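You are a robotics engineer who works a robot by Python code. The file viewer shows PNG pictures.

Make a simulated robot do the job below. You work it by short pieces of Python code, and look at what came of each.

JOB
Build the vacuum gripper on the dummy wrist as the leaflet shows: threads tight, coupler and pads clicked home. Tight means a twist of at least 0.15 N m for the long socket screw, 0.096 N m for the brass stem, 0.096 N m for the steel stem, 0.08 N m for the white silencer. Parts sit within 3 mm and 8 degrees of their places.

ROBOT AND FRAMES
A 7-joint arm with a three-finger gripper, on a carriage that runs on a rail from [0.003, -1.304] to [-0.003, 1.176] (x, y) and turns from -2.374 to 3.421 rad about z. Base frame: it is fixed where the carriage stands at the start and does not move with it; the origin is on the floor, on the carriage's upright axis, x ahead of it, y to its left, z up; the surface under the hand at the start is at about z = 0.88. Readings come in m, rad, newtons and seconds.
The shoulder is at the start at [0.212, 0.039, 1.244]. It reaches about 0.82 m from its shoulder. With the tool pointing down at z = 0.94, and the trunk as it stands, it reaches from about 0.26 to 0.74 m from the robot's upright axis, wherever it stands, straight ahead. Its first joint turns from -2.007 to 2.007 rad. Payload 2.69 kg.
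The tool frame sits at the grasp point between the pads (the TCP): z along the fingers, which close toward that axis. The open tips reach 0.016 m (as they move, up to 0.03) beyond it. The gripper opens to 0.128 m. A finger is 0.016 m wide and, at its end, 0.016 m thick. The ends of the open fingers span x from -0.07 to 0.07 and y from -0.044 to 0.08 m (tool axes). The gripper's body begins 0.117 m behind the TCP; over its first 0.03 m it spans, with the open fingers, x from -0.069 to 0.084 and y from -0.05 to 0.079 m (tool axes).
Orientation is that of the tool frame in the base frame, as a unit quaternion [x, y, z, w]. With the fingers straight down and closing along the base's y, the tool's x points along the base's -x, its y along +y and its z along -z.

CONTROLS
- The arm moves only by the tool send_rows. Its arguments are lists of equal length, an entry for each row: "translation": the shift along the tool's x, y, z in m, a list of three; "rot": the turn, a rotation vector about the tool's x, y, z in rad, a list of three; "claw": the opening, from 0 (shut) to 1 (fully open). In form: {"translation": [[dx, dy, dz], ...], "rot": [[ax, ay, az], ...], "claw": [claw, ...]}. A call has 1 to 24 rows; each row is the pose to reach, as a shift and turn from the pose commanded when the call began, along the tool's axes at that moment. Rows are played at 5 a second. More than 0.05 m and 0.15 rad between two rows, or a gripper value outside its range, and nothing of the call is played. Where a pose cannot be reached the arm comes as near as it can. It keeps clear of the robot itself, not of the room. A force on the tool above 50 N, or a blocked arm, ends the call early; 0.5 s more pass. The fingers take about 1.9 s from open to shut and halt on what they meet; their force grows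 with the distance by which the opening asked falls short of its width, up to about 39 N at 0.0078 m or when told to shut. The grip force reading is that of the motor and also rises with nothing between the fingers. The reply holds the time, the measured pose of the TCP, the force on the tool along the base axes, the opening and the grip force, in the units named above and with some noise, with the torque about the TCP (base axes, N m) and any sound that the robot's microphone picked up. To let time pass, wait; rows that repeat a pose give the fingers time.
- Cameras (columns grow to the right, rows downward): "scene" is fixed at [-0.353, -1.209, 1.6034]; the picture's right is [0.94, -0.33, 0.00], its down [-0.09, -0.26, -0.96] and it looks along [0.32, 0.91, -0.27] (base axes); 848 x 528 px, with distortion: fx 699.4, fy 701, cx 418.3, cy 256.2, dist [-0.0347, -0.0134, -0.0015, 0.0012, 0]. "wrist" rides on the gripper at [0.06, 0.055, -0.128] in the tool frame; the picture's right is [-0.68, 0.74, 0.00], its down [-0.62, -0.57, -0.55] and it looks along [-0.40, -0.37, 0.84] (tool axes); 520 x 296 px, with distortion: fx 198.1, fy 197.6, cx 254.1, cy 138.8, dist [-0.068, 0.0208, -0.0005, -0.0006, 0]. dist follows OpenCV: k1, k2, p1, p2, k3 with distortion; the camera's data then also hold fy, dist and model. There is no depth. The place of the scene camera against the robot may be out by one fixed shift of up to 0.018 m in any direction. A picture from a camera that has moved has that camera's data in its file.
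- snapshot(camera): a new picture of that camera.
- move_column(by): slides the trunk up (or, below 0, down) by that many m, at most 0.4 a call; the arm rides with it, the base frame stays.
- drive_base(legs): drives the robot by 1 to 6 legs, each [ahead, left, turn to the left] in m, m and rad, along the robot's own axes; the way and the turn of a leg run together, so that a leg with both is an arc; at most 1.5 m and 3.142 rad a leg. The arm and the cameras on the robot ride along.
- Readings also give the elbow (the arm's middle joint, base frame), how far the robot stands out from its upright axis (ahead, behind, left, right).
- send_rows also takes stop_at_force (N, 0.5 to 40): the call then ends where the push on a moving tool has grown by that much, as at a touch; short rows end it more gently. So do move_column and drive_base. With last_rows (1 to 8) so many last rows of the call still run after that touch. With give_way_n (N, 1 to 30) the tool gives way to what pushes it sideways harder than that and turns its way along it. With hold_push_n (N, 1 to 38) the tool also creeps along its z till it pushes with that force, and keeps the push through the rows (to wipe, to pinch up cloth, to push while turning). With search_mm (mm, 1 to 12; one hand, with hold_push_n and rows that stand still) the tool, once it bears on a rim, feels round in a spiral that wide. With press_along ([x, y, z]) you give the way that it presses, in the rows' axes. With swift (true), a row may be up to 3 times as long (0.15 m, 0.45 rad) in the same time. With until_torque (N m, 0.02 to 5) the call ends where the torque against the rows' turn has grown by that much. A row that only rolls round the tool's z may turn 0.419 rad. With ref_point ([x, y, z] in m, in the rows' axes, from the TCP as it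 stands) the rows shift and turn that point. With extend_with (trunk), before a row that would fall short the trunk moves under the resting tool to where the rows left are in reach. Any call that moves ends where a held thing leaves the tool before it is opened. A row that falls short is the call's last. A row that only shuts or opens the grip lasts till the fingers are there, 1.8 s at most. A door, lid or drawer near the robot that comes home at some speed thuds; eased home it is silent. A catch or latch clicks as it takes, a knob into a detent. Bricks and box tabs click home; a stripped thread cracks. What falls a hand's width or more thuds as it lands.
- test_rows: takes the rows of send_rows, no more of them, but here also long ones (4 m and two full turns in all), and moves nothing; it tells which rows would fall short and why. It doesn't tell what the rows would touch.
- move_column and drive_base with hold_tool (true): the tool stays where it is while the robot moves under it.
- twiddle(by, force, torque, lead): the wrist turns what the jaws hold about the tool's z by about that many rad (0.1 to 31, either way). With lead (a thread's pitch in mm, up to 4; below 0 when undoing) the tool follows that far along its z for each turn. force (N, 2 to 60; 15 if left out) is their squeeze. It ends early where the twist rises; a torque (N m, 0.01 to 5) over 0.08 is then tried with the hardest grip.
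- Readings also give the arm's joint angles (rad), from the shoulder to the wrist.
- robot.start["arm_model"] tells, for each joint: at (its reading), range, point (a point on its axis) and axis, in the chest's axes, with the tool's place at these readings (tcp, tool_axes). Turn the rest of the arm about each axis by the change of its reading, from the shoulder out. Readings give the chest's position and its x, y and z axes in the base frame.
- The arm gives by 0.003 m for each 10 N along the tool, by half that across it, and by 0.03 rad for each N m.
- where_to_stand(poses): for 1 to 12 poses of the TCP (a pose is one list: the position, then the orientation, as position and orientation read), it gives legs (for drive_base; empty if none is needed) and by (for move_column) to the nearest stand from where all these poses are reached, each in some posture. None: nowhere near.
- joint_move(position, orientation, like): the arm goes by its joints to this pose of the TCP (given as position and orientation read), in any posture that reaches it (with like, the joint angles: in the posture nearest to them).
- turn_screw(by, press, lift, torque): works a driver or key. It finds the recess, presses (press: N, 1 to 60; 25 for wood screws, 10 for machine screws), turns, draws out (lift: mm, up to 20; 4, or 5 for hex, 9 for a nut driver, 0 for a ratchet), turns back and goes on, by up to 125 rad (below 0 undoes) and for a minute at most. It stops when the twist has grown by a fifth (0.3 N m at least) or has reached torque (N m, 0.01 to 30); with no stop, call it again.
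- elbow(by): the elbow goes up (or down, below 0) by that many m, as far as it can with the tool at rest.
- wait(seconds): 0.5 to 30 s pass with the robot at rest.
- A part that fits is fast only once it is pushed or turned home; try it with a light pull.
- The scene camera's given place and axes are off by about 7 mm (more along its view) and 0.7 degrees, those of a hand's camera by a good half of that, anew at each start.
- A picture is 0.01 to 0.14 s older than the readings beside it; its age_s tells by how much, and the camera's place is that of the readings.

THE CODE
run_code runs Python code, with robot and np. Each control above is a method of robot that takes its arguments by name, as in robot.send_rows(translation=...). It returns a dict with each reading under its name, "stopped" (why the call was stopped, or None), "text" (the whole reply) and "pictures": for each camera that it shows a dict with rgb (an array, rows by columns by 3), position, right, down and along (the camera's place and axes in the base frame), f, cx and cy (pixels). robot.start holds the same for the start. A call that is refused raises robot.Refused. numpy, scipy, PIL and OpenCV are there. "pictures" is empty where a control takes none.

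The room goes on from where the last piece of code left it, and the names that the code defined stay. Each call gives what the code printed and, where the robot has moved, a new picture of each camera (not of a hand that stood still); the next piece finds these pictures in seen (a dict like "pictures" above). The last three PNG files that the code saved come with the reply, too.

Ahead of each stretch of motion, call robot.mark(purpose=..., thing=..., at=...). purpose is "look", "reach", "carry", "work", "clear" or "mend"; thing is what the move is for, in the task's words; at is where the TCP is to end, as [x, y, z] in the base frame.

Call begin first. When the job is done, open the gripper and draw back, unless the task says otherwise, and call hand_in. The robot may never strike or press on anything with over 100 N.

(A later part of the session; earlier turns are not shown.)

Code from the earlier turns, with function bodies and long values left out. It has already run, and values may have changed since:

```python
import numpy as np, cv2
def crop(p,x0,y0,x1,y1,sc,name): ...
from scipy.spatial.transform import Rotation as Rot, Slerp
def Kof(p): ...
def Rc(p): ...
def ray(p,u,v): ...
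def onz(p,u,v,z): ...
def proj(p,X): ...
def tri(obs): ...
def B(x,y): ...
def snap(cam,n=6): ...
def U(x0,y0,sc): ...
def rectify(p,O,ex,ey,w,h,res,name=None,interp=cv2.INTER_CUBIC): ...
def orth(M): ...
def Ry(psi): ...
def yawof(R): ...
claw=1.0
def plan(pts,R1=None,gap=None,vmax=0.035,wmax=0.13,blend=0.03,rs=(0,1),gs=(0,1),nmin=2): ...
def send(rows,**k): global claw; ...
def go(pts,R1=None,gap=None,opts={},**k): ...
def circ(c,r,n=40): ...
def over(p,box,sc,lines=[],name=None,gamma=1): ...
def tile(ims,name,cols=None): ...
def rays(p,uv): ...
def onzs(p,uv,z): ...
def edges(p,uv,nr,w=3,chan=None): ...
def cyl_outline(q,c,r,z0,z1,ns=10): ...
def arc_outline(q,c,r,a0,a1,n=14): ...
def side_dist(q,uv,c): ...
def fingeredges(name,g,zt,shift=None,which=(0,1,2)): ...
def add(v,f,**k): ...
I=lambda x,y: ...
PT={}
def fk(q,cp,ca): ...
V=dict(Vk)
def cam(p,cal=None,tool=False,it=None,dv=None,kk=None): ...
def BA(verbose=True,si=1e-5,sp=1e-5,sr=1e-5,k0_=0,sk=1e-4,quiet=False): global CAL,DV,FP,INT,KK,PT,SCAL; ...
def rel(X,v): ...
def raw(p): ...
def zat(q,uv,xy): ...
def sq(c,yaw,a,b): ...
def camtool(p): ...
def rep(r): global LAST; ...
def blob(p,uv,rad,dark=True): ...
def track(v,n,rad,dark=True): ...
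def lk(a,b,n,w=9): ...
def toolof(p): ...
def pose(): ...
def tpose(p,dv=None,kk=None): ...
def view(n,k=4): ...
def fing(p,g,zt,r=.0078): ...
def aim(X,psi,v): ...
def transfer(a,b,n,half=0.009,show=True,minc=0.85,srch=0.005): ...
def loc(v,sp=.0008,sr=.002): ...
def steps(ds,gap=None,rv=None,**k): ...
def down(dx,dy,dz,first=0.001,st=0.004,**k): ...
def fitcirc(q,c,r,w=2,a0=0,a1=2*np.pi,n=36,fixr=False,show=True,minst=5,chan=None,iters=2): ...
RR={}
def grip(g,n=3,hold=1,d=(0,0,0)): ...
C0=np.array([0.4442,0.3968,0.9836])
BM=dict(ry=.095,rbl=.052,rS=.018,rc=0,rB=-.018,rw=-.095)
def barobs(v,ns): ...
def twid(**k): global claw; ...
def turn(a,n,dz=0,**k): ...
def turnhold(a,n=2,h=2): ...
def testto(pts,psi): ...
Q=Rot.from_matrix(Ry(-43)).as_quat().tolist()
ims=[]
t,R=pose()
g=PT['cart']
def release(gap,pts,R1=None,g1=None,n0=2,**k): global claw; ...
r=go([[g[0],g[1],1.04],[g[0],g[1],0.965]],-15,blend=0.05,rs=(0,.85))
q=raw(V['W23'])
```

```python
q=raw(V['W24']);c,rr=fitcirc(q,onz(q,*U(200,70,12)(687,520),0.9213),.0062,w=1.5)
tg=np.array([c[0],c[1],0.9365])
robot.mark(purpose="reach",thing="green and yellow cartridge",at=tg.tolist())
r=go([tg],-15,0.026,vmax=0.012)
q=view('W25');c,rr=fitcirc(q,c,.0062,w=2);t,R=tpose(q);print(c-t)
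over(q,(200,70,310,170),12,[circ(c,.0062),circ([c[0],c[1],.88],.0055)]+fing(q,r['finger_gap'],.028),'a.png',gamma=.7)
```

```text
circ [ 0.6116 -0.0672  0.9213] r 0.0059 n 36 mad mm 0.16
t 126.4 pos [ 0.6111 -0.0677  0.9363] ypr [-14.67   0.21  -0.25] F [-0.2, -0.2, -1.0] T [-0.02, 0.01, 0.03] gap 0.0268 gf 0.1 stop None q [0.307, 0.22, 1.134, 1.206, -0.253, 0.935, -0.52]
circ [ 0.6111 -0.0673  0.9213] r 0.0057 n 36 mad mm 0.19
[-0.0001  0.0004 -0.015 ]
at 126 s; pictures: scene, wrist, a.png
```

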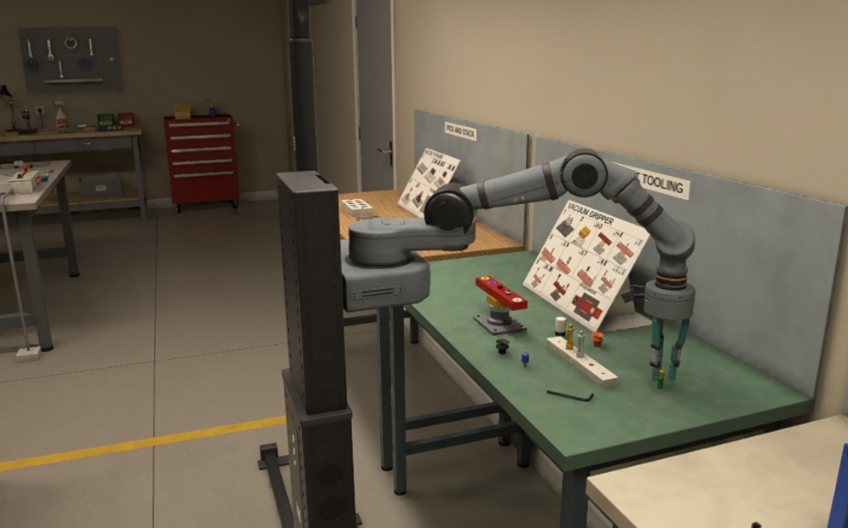

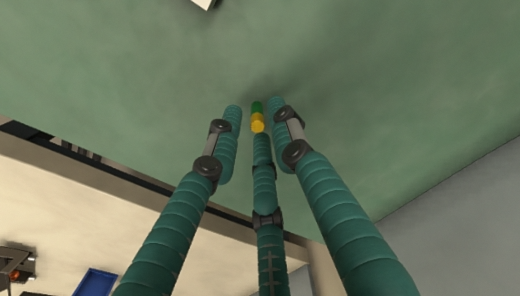

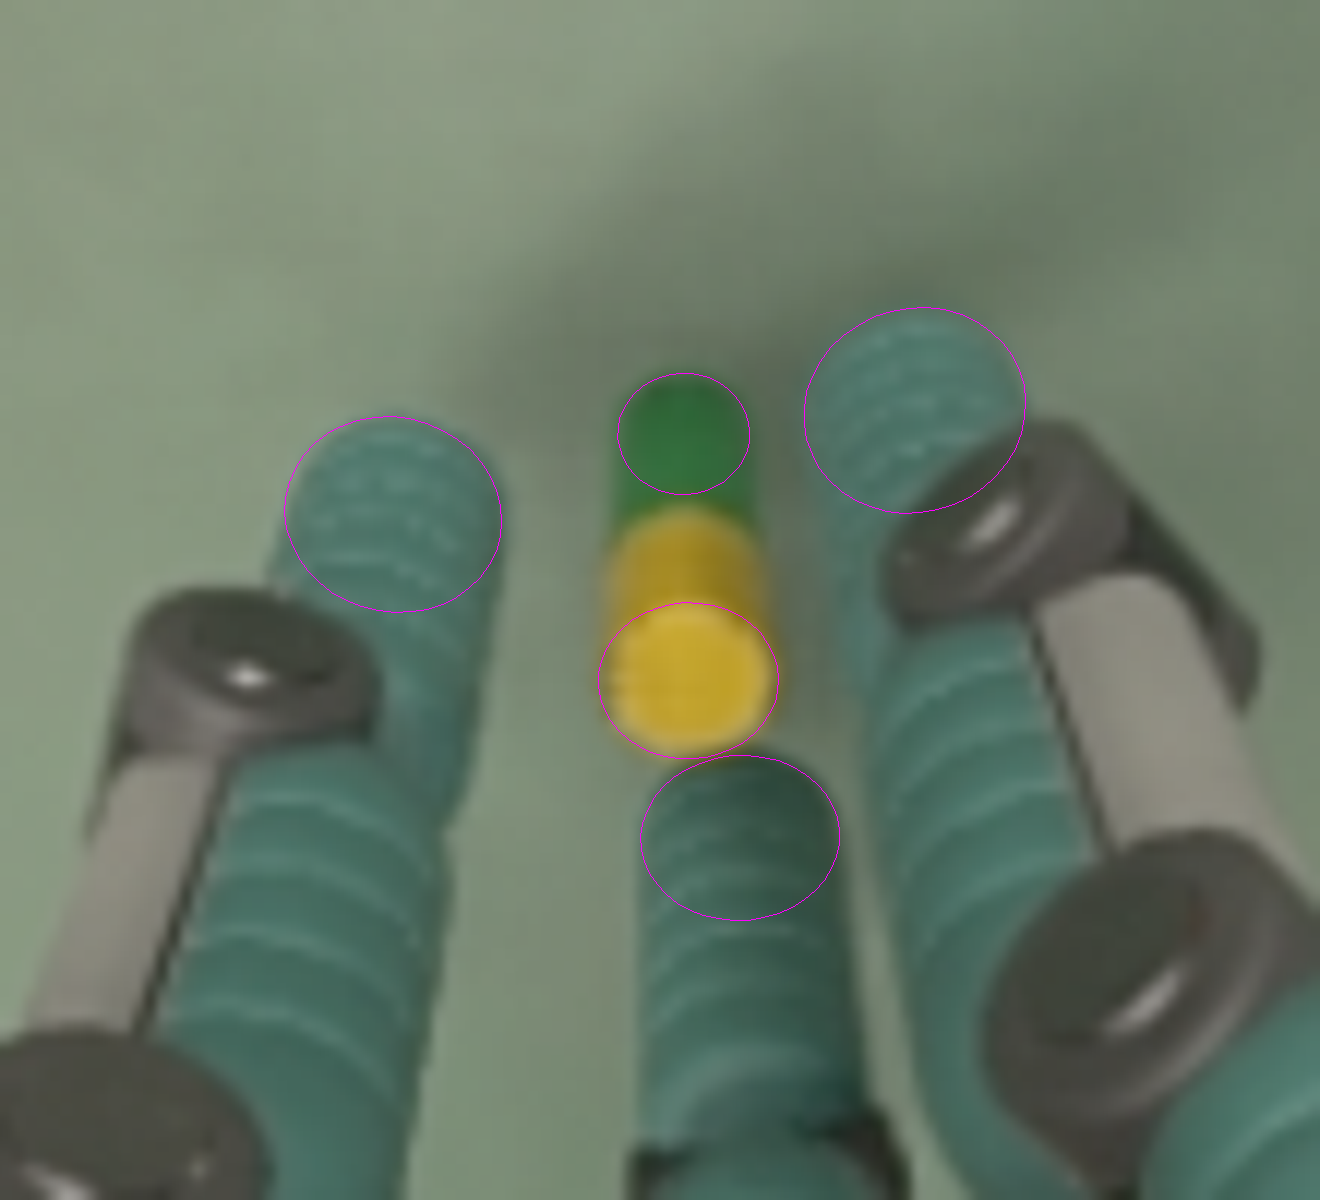

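```python
r=grip(0.0075,4,1)
q=view('W26');t,R=tpose(q)
i1=over(q,(225,85,290,150),10,[t+circ([0,0,z],rr_)@R.T for z,rr_ in((.015,.0062),(.0562,.0055))],gamma=.7)
BS=C0+[0,-.048,.007]
if r['grasp_force']>10 and r['finger_gap']>0.009:
    robot.mark(purpose="carry",thing="green and yellow cartridge",at=[BS[0],BS[1],1.02])
    r=go([[t[0],t[1],1.085],[BS[0],BS[1],1.095],[BS[0],BS[1],1.062]],-15,blend=0.07,vmax=0.034)
    q=view('W27');t,R=tpose(q)
    i2=over(q,(190,40,320,170),10,[circ(C0+[0,BM[n],0],RR[n]) for n in BM]+[circ(BS,.009),t+circ([0,0,.0562],.0055)@R.T],gamma=.7)
    tile([i2,i1],'a.png')
```

```text
t 127.9 pos [ 0.6105 -0.0671  0.9361] ypr [-14.68   0.15  -0.23] F [0.8, -0.3, -0.3] T [-0.01, -0.01, -0.02] gap 0.012 gf 14.7 stop None q [0.307, 0.222, 1.133, 1.21, -0.251, 0.932, -0.52]
   >> mean force: [0.19, -0.1, -0.14]
t 133.1 pos [0.4453 0.3491 1.0634] ypr [-15.06  -0.11   0.09] F [-0.2, 0.1, -0.5] T [0.01, 0.0, -0.02] gap 0.012 gf 15.5 stop None q [-0.466, 0.222, 0.267, 2.377, -0.143, 0.572, 0.356]
at 133 s; pictures: scene, wrist
```

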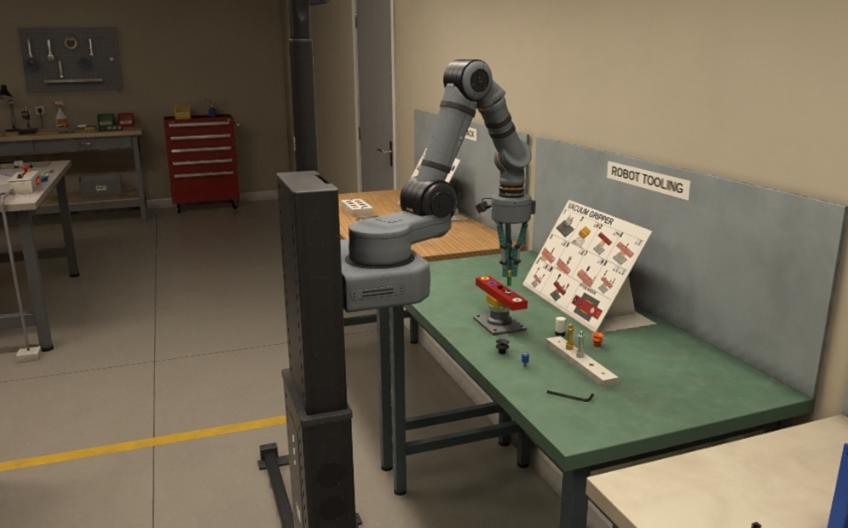

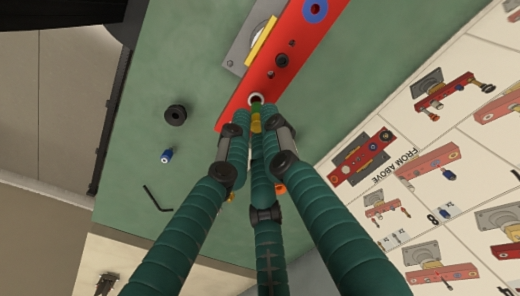

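```python
import os
print(os.listdir('.'))
q=raw(V['W27']);t,R=tpose(q)
over(q,(210,30,310,150),11,[circ(C0+[0,BM[n],0],RR[n]) for n in BM]+[circ(BS,.009),t+circ([0,0,.0562],.0055)@R.T],'b.png',gamma=.7)
tile([i1,over(q,(225,85,290,150),10,[t+circ([0,0,z],rr_)@R.T for z,rr_ in((.015,.0062),(.0562,.0055))],gamma=.7)],'c.png')
b=np.radians(122.5)
for rr_ in(.009,.006): fitcirc(q,BS,rr_,w=1.2,a0=b-2,a1=b+2)
fitcirc(q,PT['rbl'],.0115)
```

```text
['now.json', '.link', '.new', 'a.png', '.mark', 'c.png', '.shown', 'printed.txt', 'pics', 'b.png']
circ [0.4453 0.3489 0.9906] r 0.0087 n 36 mad mm 0.10
circ [0.4453 0.3483 0.9906] r 0.0061 n 36 mad mm 0.03
circ [0.4438 0.4487 0.9836] r 0.0116 n 24 mad mm 0.06
at 133 s; pictures: b.png, c.png
```

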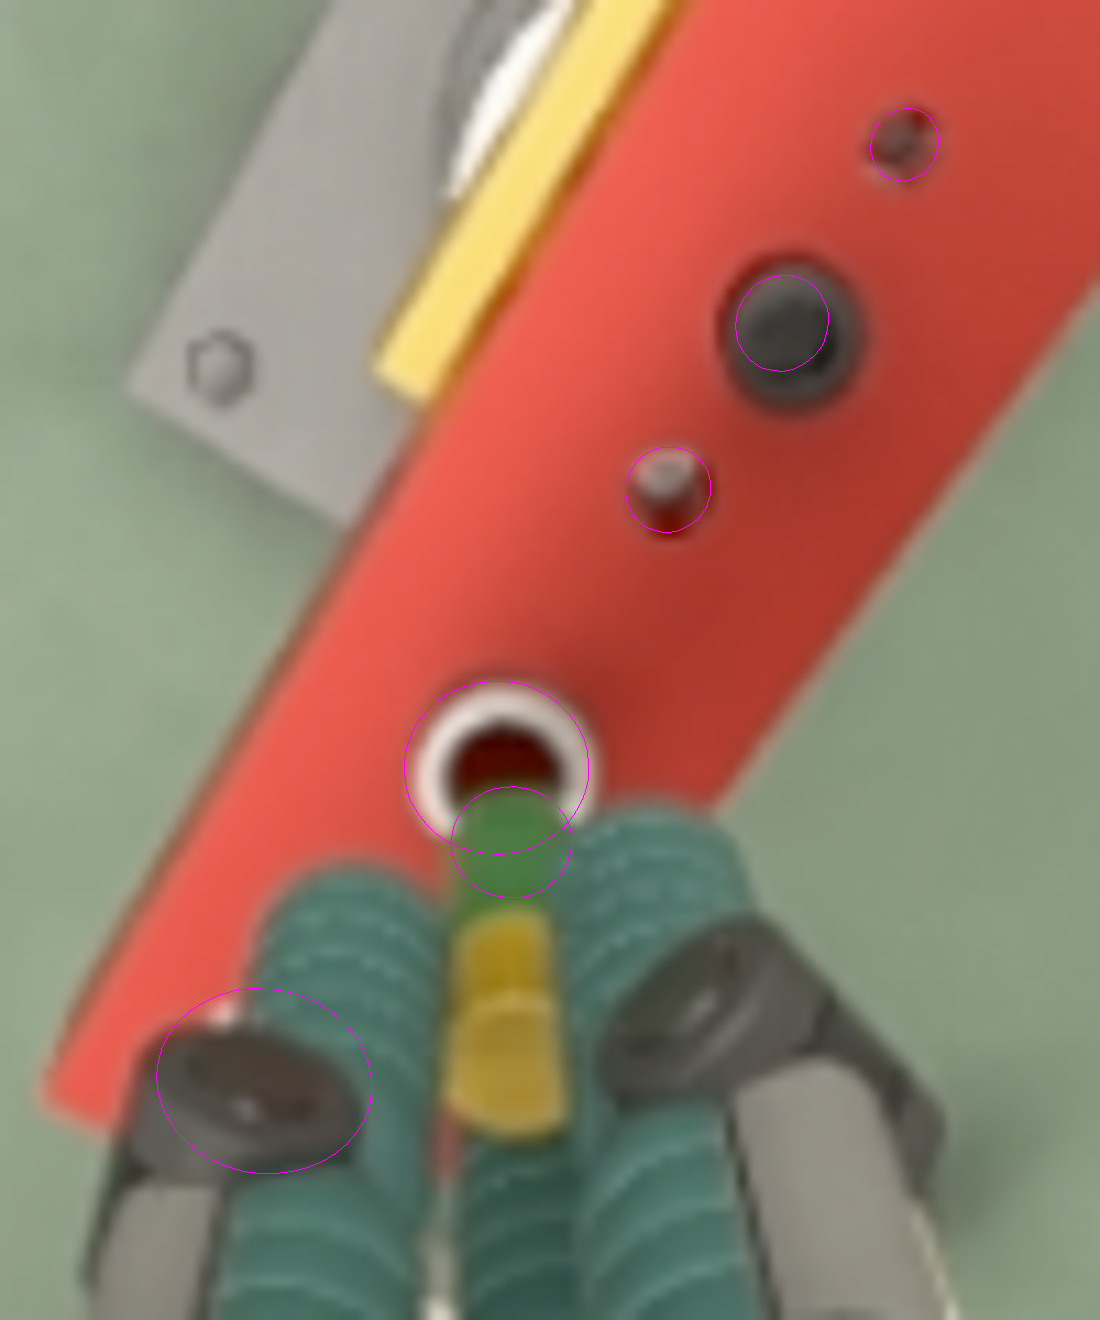

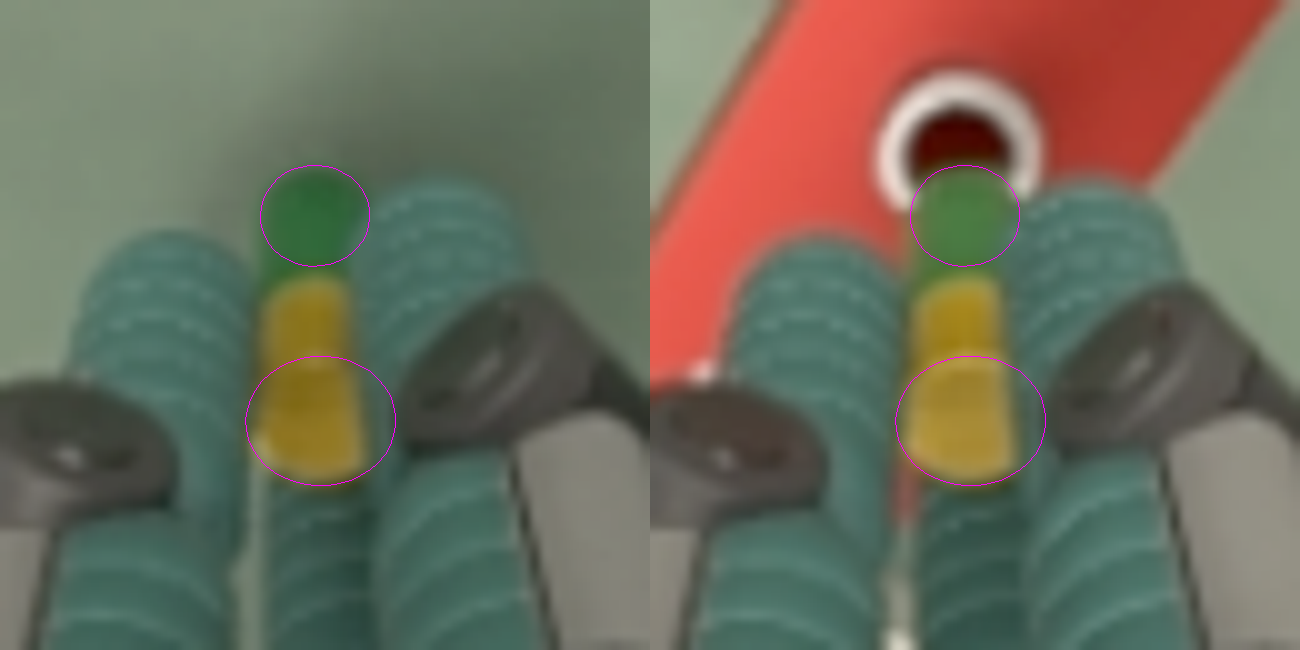

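```python
r=down(-0.0001,-0.0006,0.047,first=0.004,st=0.004,stop_at_force=4)
q=view('W28');t,R=tpose(q)
over(q,(210,30,310,150),11,[circ(C0+[0,BM[n],0],RR[n]) for n in BM]+[circ(BS+[.0008,0,0],.009),t+circ([0,0,.015],.0062)@R.T],'a.png',gamma=.7)
```

```text
t 136.1 pos [0.4456 0.3486 1.0218] ypr [-15.04  -0.06   0.12] F [0.2, 0.1, 0.4] T [0.04, -0.01, 0.02] gap 0.012 gf 14.8 stop stopped in row 12: the force on the tool changed by as much as was asked; the commanded pose now lies on the row's line, as far along as the tool got q [-0.476, 0.239, 0.412, 2.417, -0.084, 0.358, 0.4]
   >> stopped in row 12: the force on the tool changed by as much as was asked; the commanded pose now lies on the row's line, as far along as the tool got
at 136 s; pictures: scene, wrist, a.png
```

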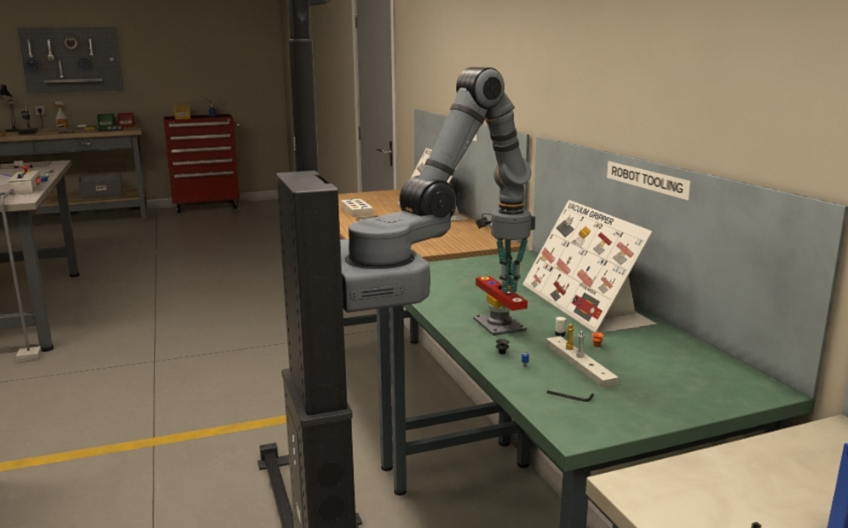

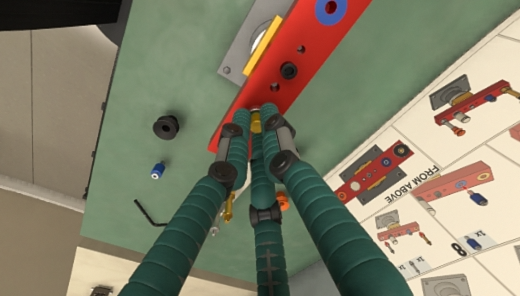

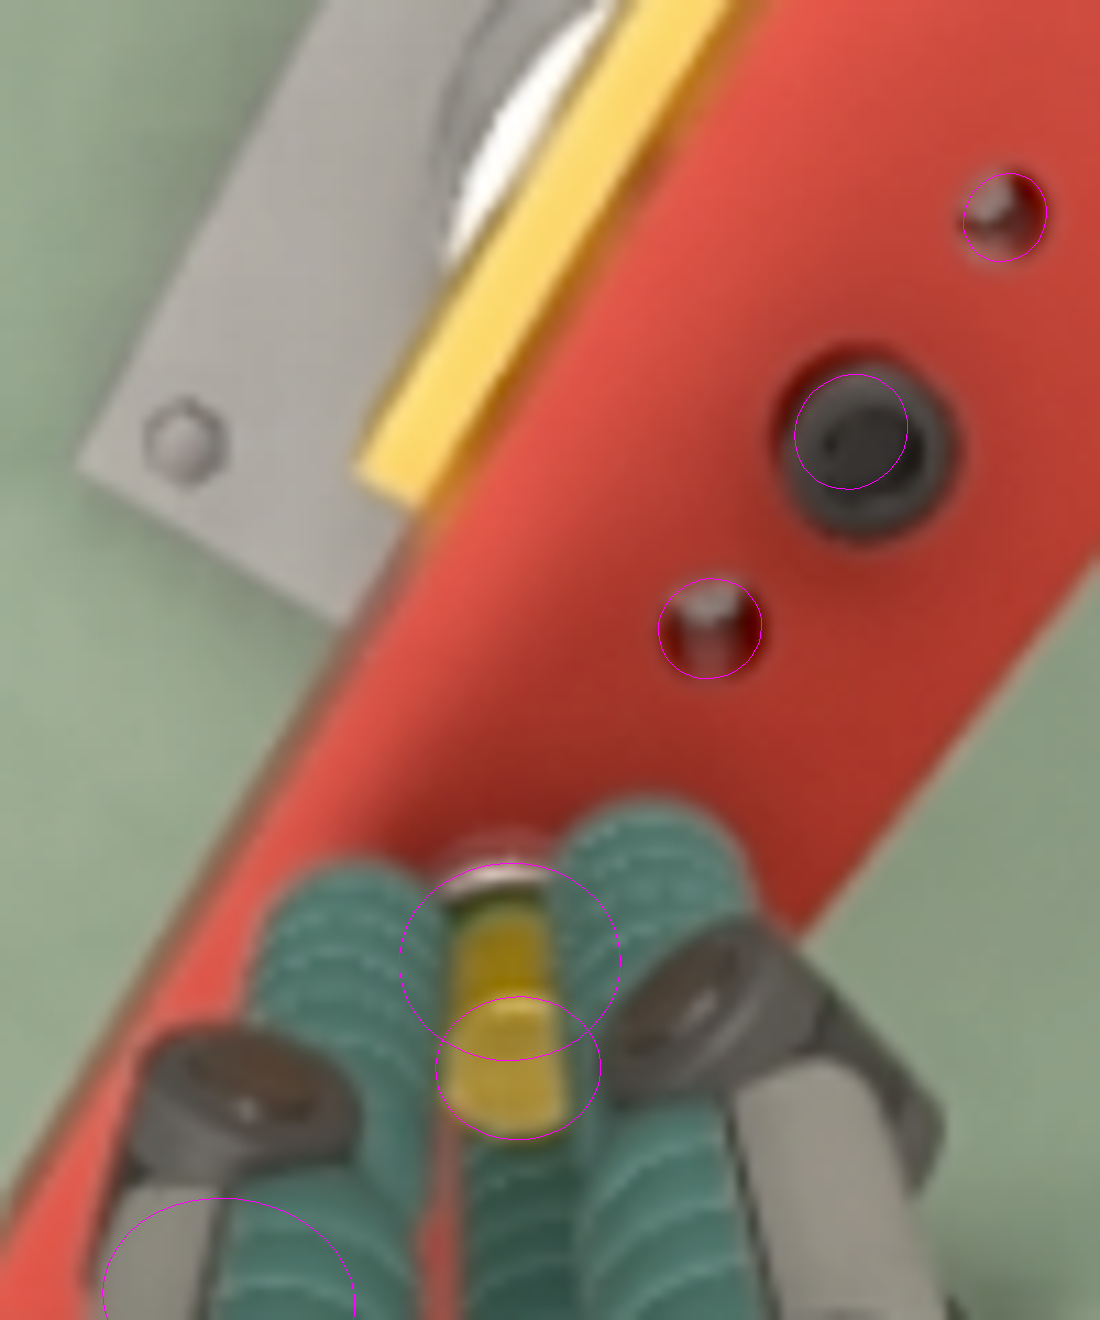

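```python
robot.mark(purpose="work",thing="green and yellow cartridge",at=[0.4456,0.3486,1.021])
r=steps([[0,0,-0.0025]]*2)
g=PT['sil'];ims=[]
for v in('W12','W13','W14','W16'):
    qq=cam(V[v]);u,w=proj(qq,g-[0,0,.02]);ims.append(over(qq,(u-32,w-32,u+32,w+32),9,[circ(g,.0131),circ(g-[0,0,.034],.0131),circ([g[0],g[1],.880],.0138)],gamma=.7))
tile(ims,'b.png',2)
crop(V['W3'],415,220,485,290,12,'c.png')
```

```text
t 136.5 pos [0.4456 0.3486 1.0217] ypr [-15.03  -0.05   0.14] F [-1.0, -0.1, 5.4] T [0.09, 0.03, -0.04] gap 0.012 gf 15.3 stop None q [-0.475, 0.239, 0.415, 2.414, -0.08, 0.358, 0.396]
at 137 s; pictures: scene, wrist, b.png, c.png
```

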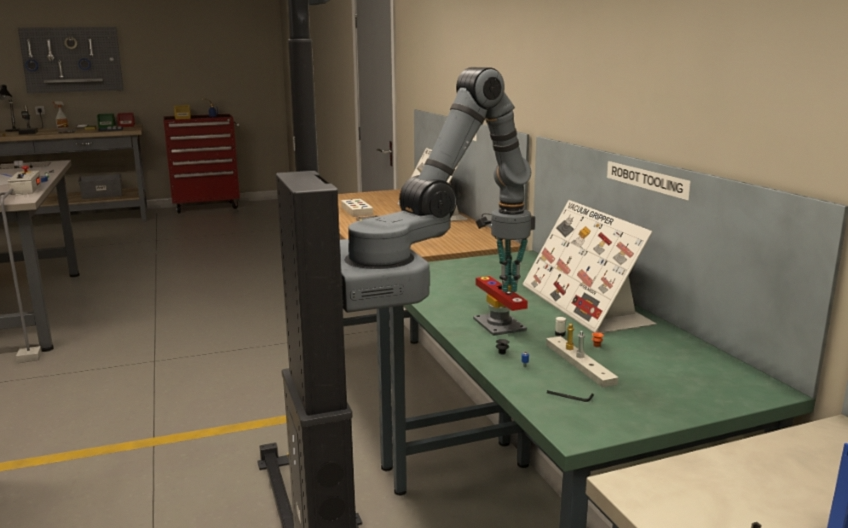

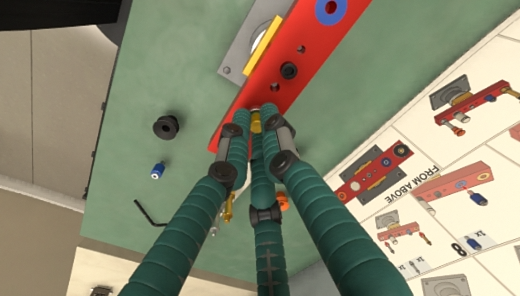

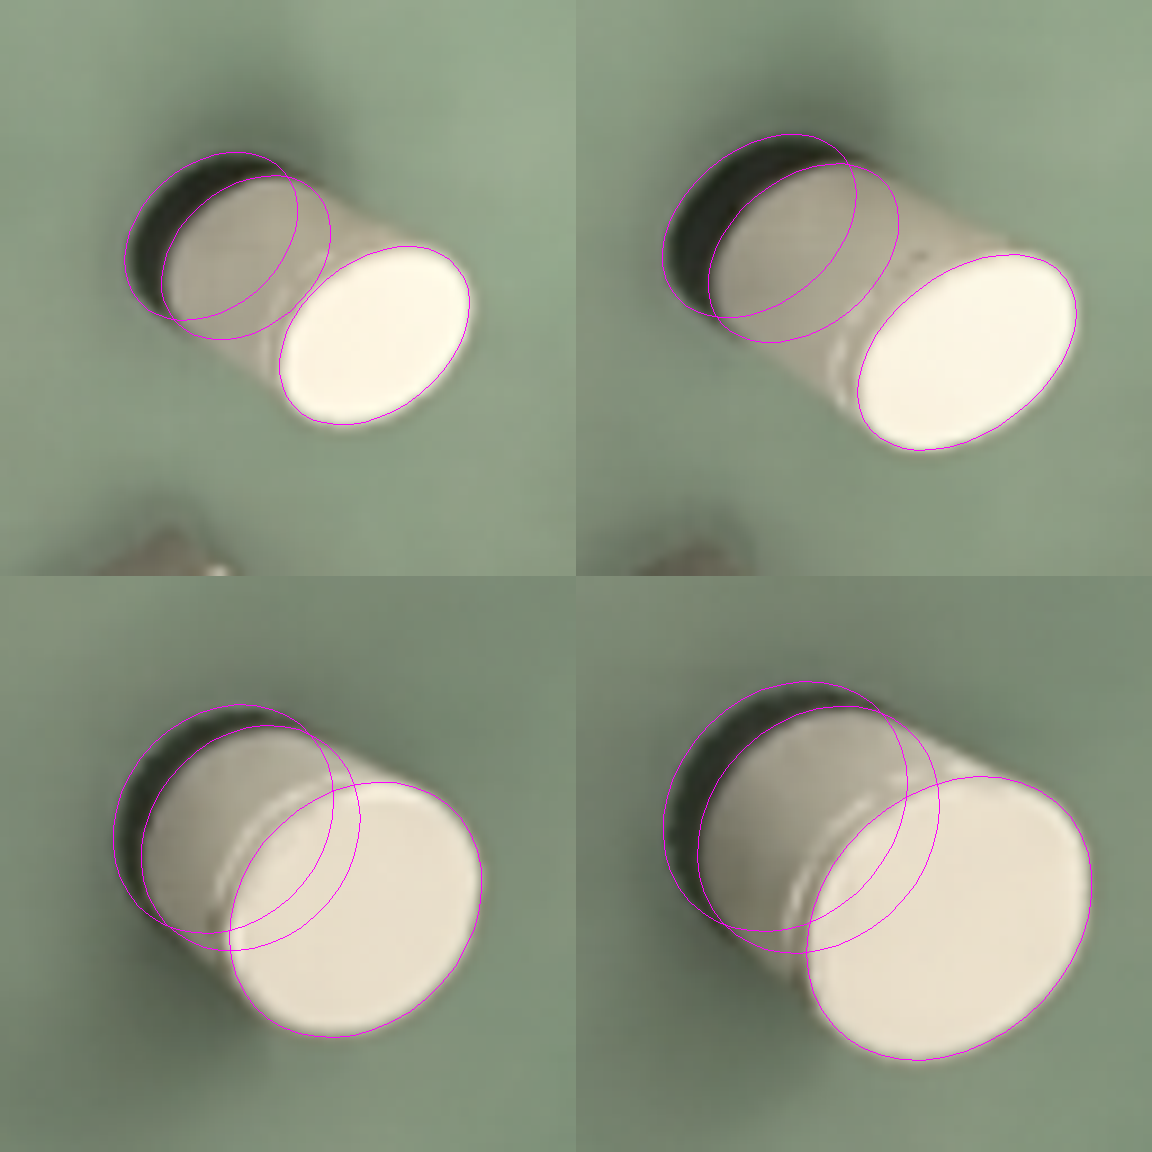

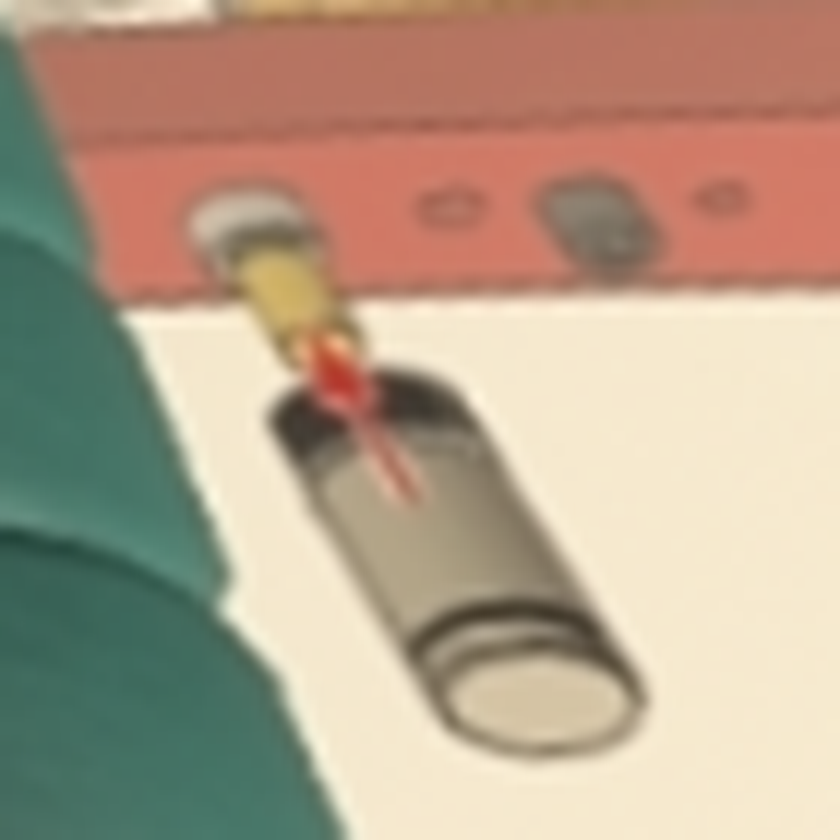

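```python
t,R=pose();g=PT['sil']
robot.mark(purpose="reach",thing="white silencer",at=[g[0],g[1],0.929])
r=release(0.024,[[t[0],t[1],1.085],[g[0],g[1],1.06],[g[0],g[1],0.965]],-5,0.046,n0=1,blend=0.04,vmax=0.03,rs=(.1,.9))
q=view('W29');c,rr=fitcirc(q,g,.0131,w=3);t,R=tpose(q);print(c-t)
over(q,(200,60,320,170),11,[circ(c,.0131),circ([c[0],c[1],.88],.0138)]+fing(q,r['finger_gap'],.029),'b.png',gamma=.9)
if np.linalg.norm((c-t)[:2])<0.004:
    r=go([[c[0],c[1],0.95],[c[0],c[1],0.929]],-5,0.040,vmax=0.014,blend=0.01)
    q=view('W30');c,rr=fitcirc(q,c,.0131,w=3);t,R=tpose(q);print(c-t)
    over(q,(200,60,320,170),11,[circ(c,.0131),circ([c[0],c[1],.88],.0138)]+fing(q,r['finger_gap'],.029),'c.png',gamma=.9)
```

```text
t 140.3 pos [0.5603 0.2764 0.9622] ypr [-5.28 -0.01 -0.1 ] F [-0.2, -1.1, -0.1] T [-0.05, -0.03, 0.0] gap 0.045 gf 0.1 stop None q [-0.246, 0.18, 0.775, 1.969, -0.12, 0.461, 0.04]
circ [0.5617 0.2763 0.9247] r 0.0125 n 35 mad mm 0.19
[ 0.0014 -0.0001 -0.0375]
t 141.5 pos [0.5621 0.2752 0.9293] ypr [-4.74  0.14 -0.26] F [-0.2, 0.8, -0.2] T [-0.01, -0.01, -0.01] gap 0.0414 gf 0.0 stop None q [-0.246, 0.183, 0.881, 1.941, -0.098, 0.37, 0.052]
circ [0.5621 0.2757 0.9247] r 0.0130 n 36 mad mm 0.12
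[-0.      0.0005 -0.0046]
at 141 s; pictures: scene, wrist, b.png, c.png
```

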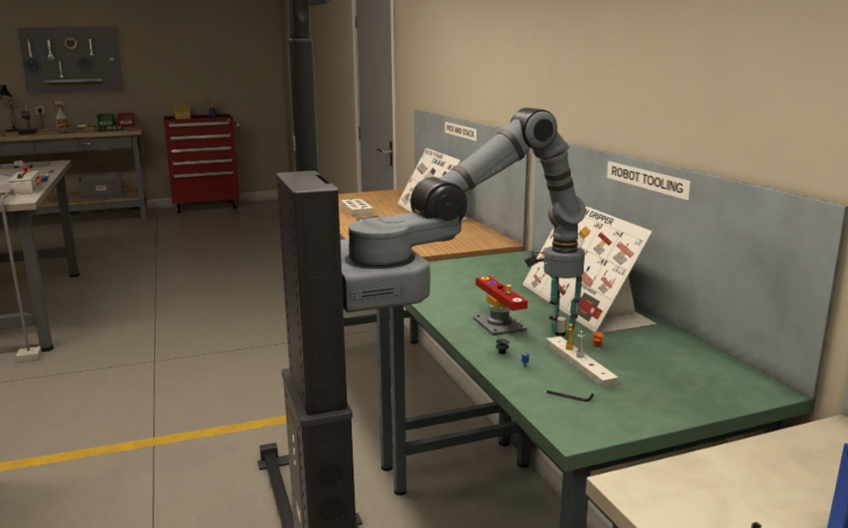

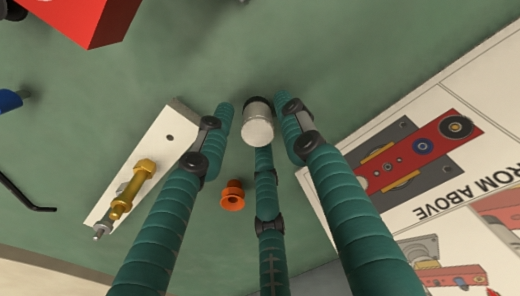

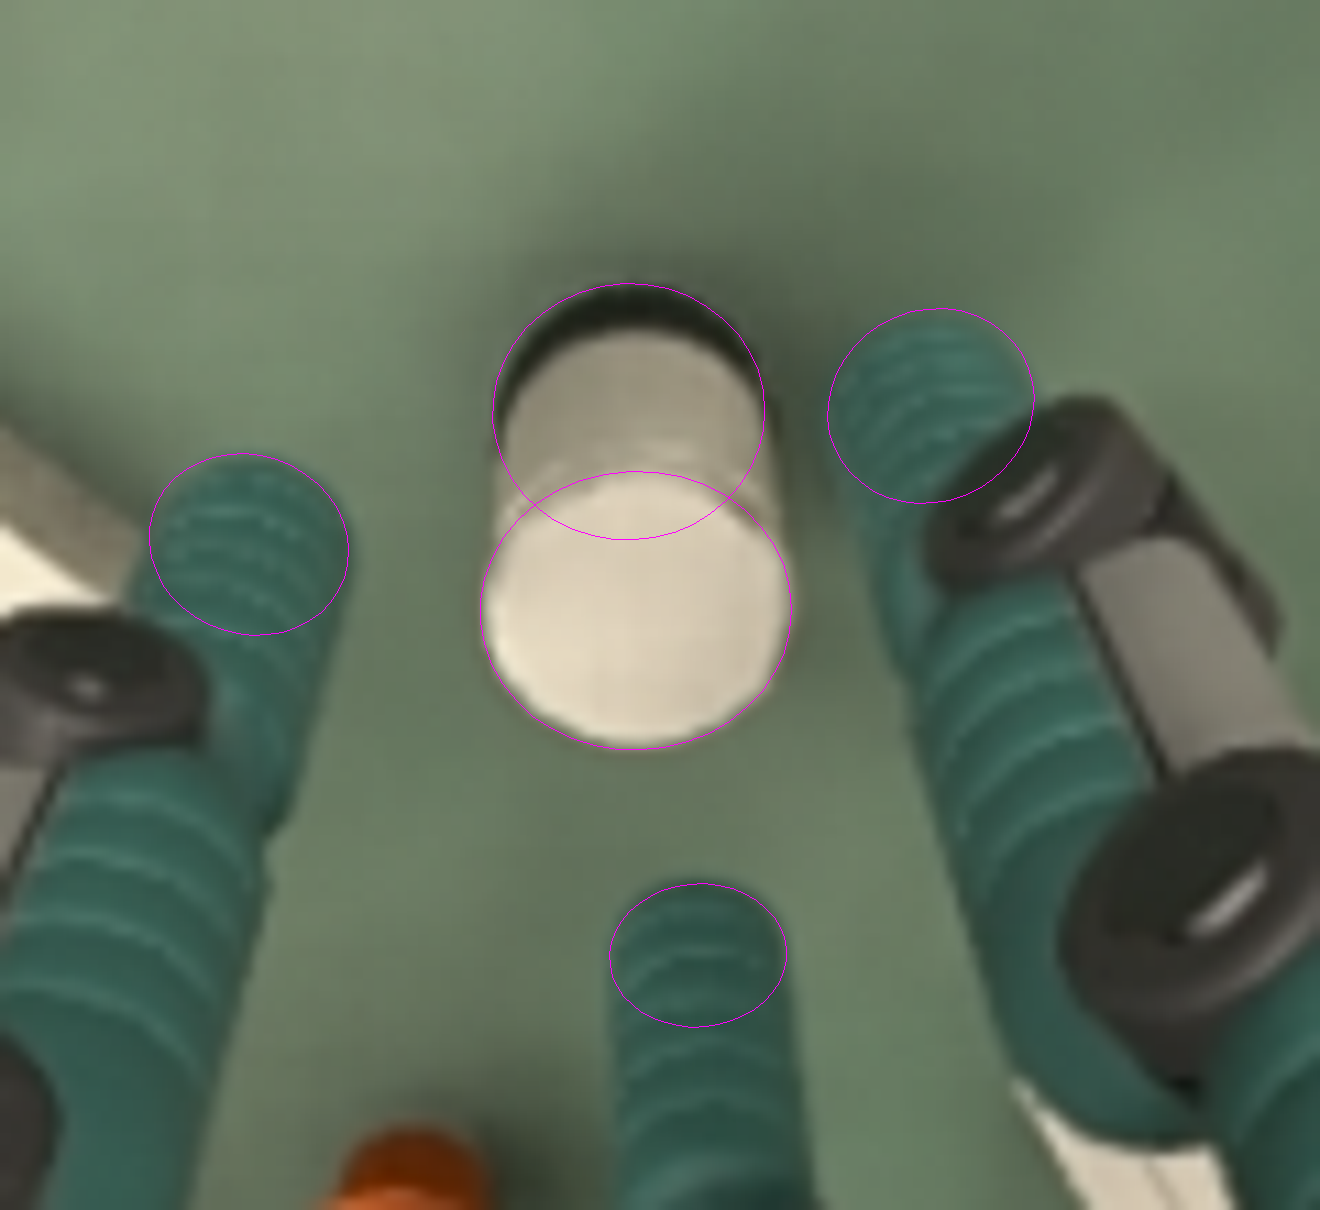

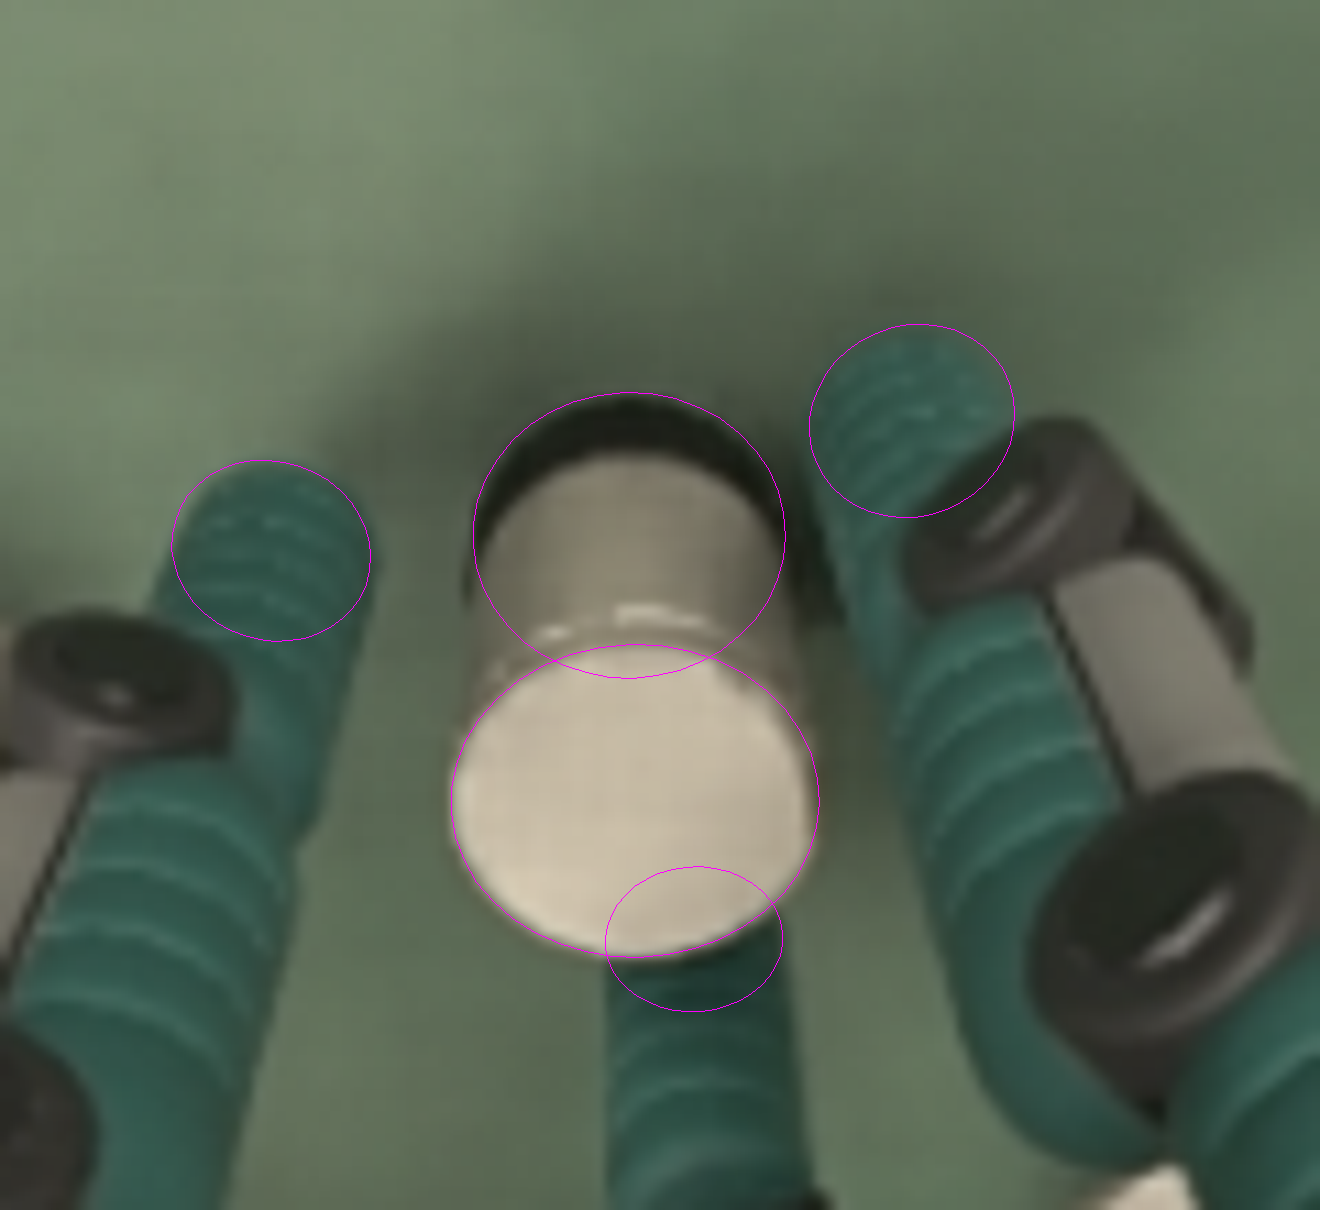

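```python
r=grip(0.0215,3,1,d=(0,0.0004,0))
t,R=pose();BS=np.array([0.4452,0.3486,0.9900])
if r['grasp_force']>10:
    robot.mark(purpose="carry",thing="white silencer",at=[BS[0],BS[1],1.038])
    r=go([[t[0],t[1],1.095],[BS[0],BS[1],1.095],[BS[0],BS[1],1.067]],-10,blend=0.06,vmax=0.03)
    q=view('W31');t,R=tpose(q)
    over(q,(210,20,330,160),10,[circ(C0+[0,BM[n],0],RR[n]) for n in BM]+[t+circ([0,0,.0493],.0138)@R.T,t+circ([0,0,.0046],.0131)@R.T],'a.png',gamma=.7)
```

```text
t 143.0 pos [0.5621 0.2752 0.9292] ypr [-4.73  0.08 -0.27] F [0.0, 0.7, -0.2] T [0.0, -0.01, -0.01] gap 0.0254 gf 14.2 stop None q [-0.246, 0.183, 0.881, 1.941, -0.098, 0.37, 0.052]
   >> mean force: [0.17, -0.14, 0.12]
t 146.1 pos [0.4451 0.349  1.0672] ypr [-10.28  -0.19   0.39] F [-0.1, -0.3, -0.4] T [0.0, -0.02, 0.0] gap 0.0254 gf 14.6 stop None q [-0.428, 0.161, 0.25, 2.379, -0.134, 0.59, 0.276]
at 146 s; pictures: scene, wrist, a.png
```

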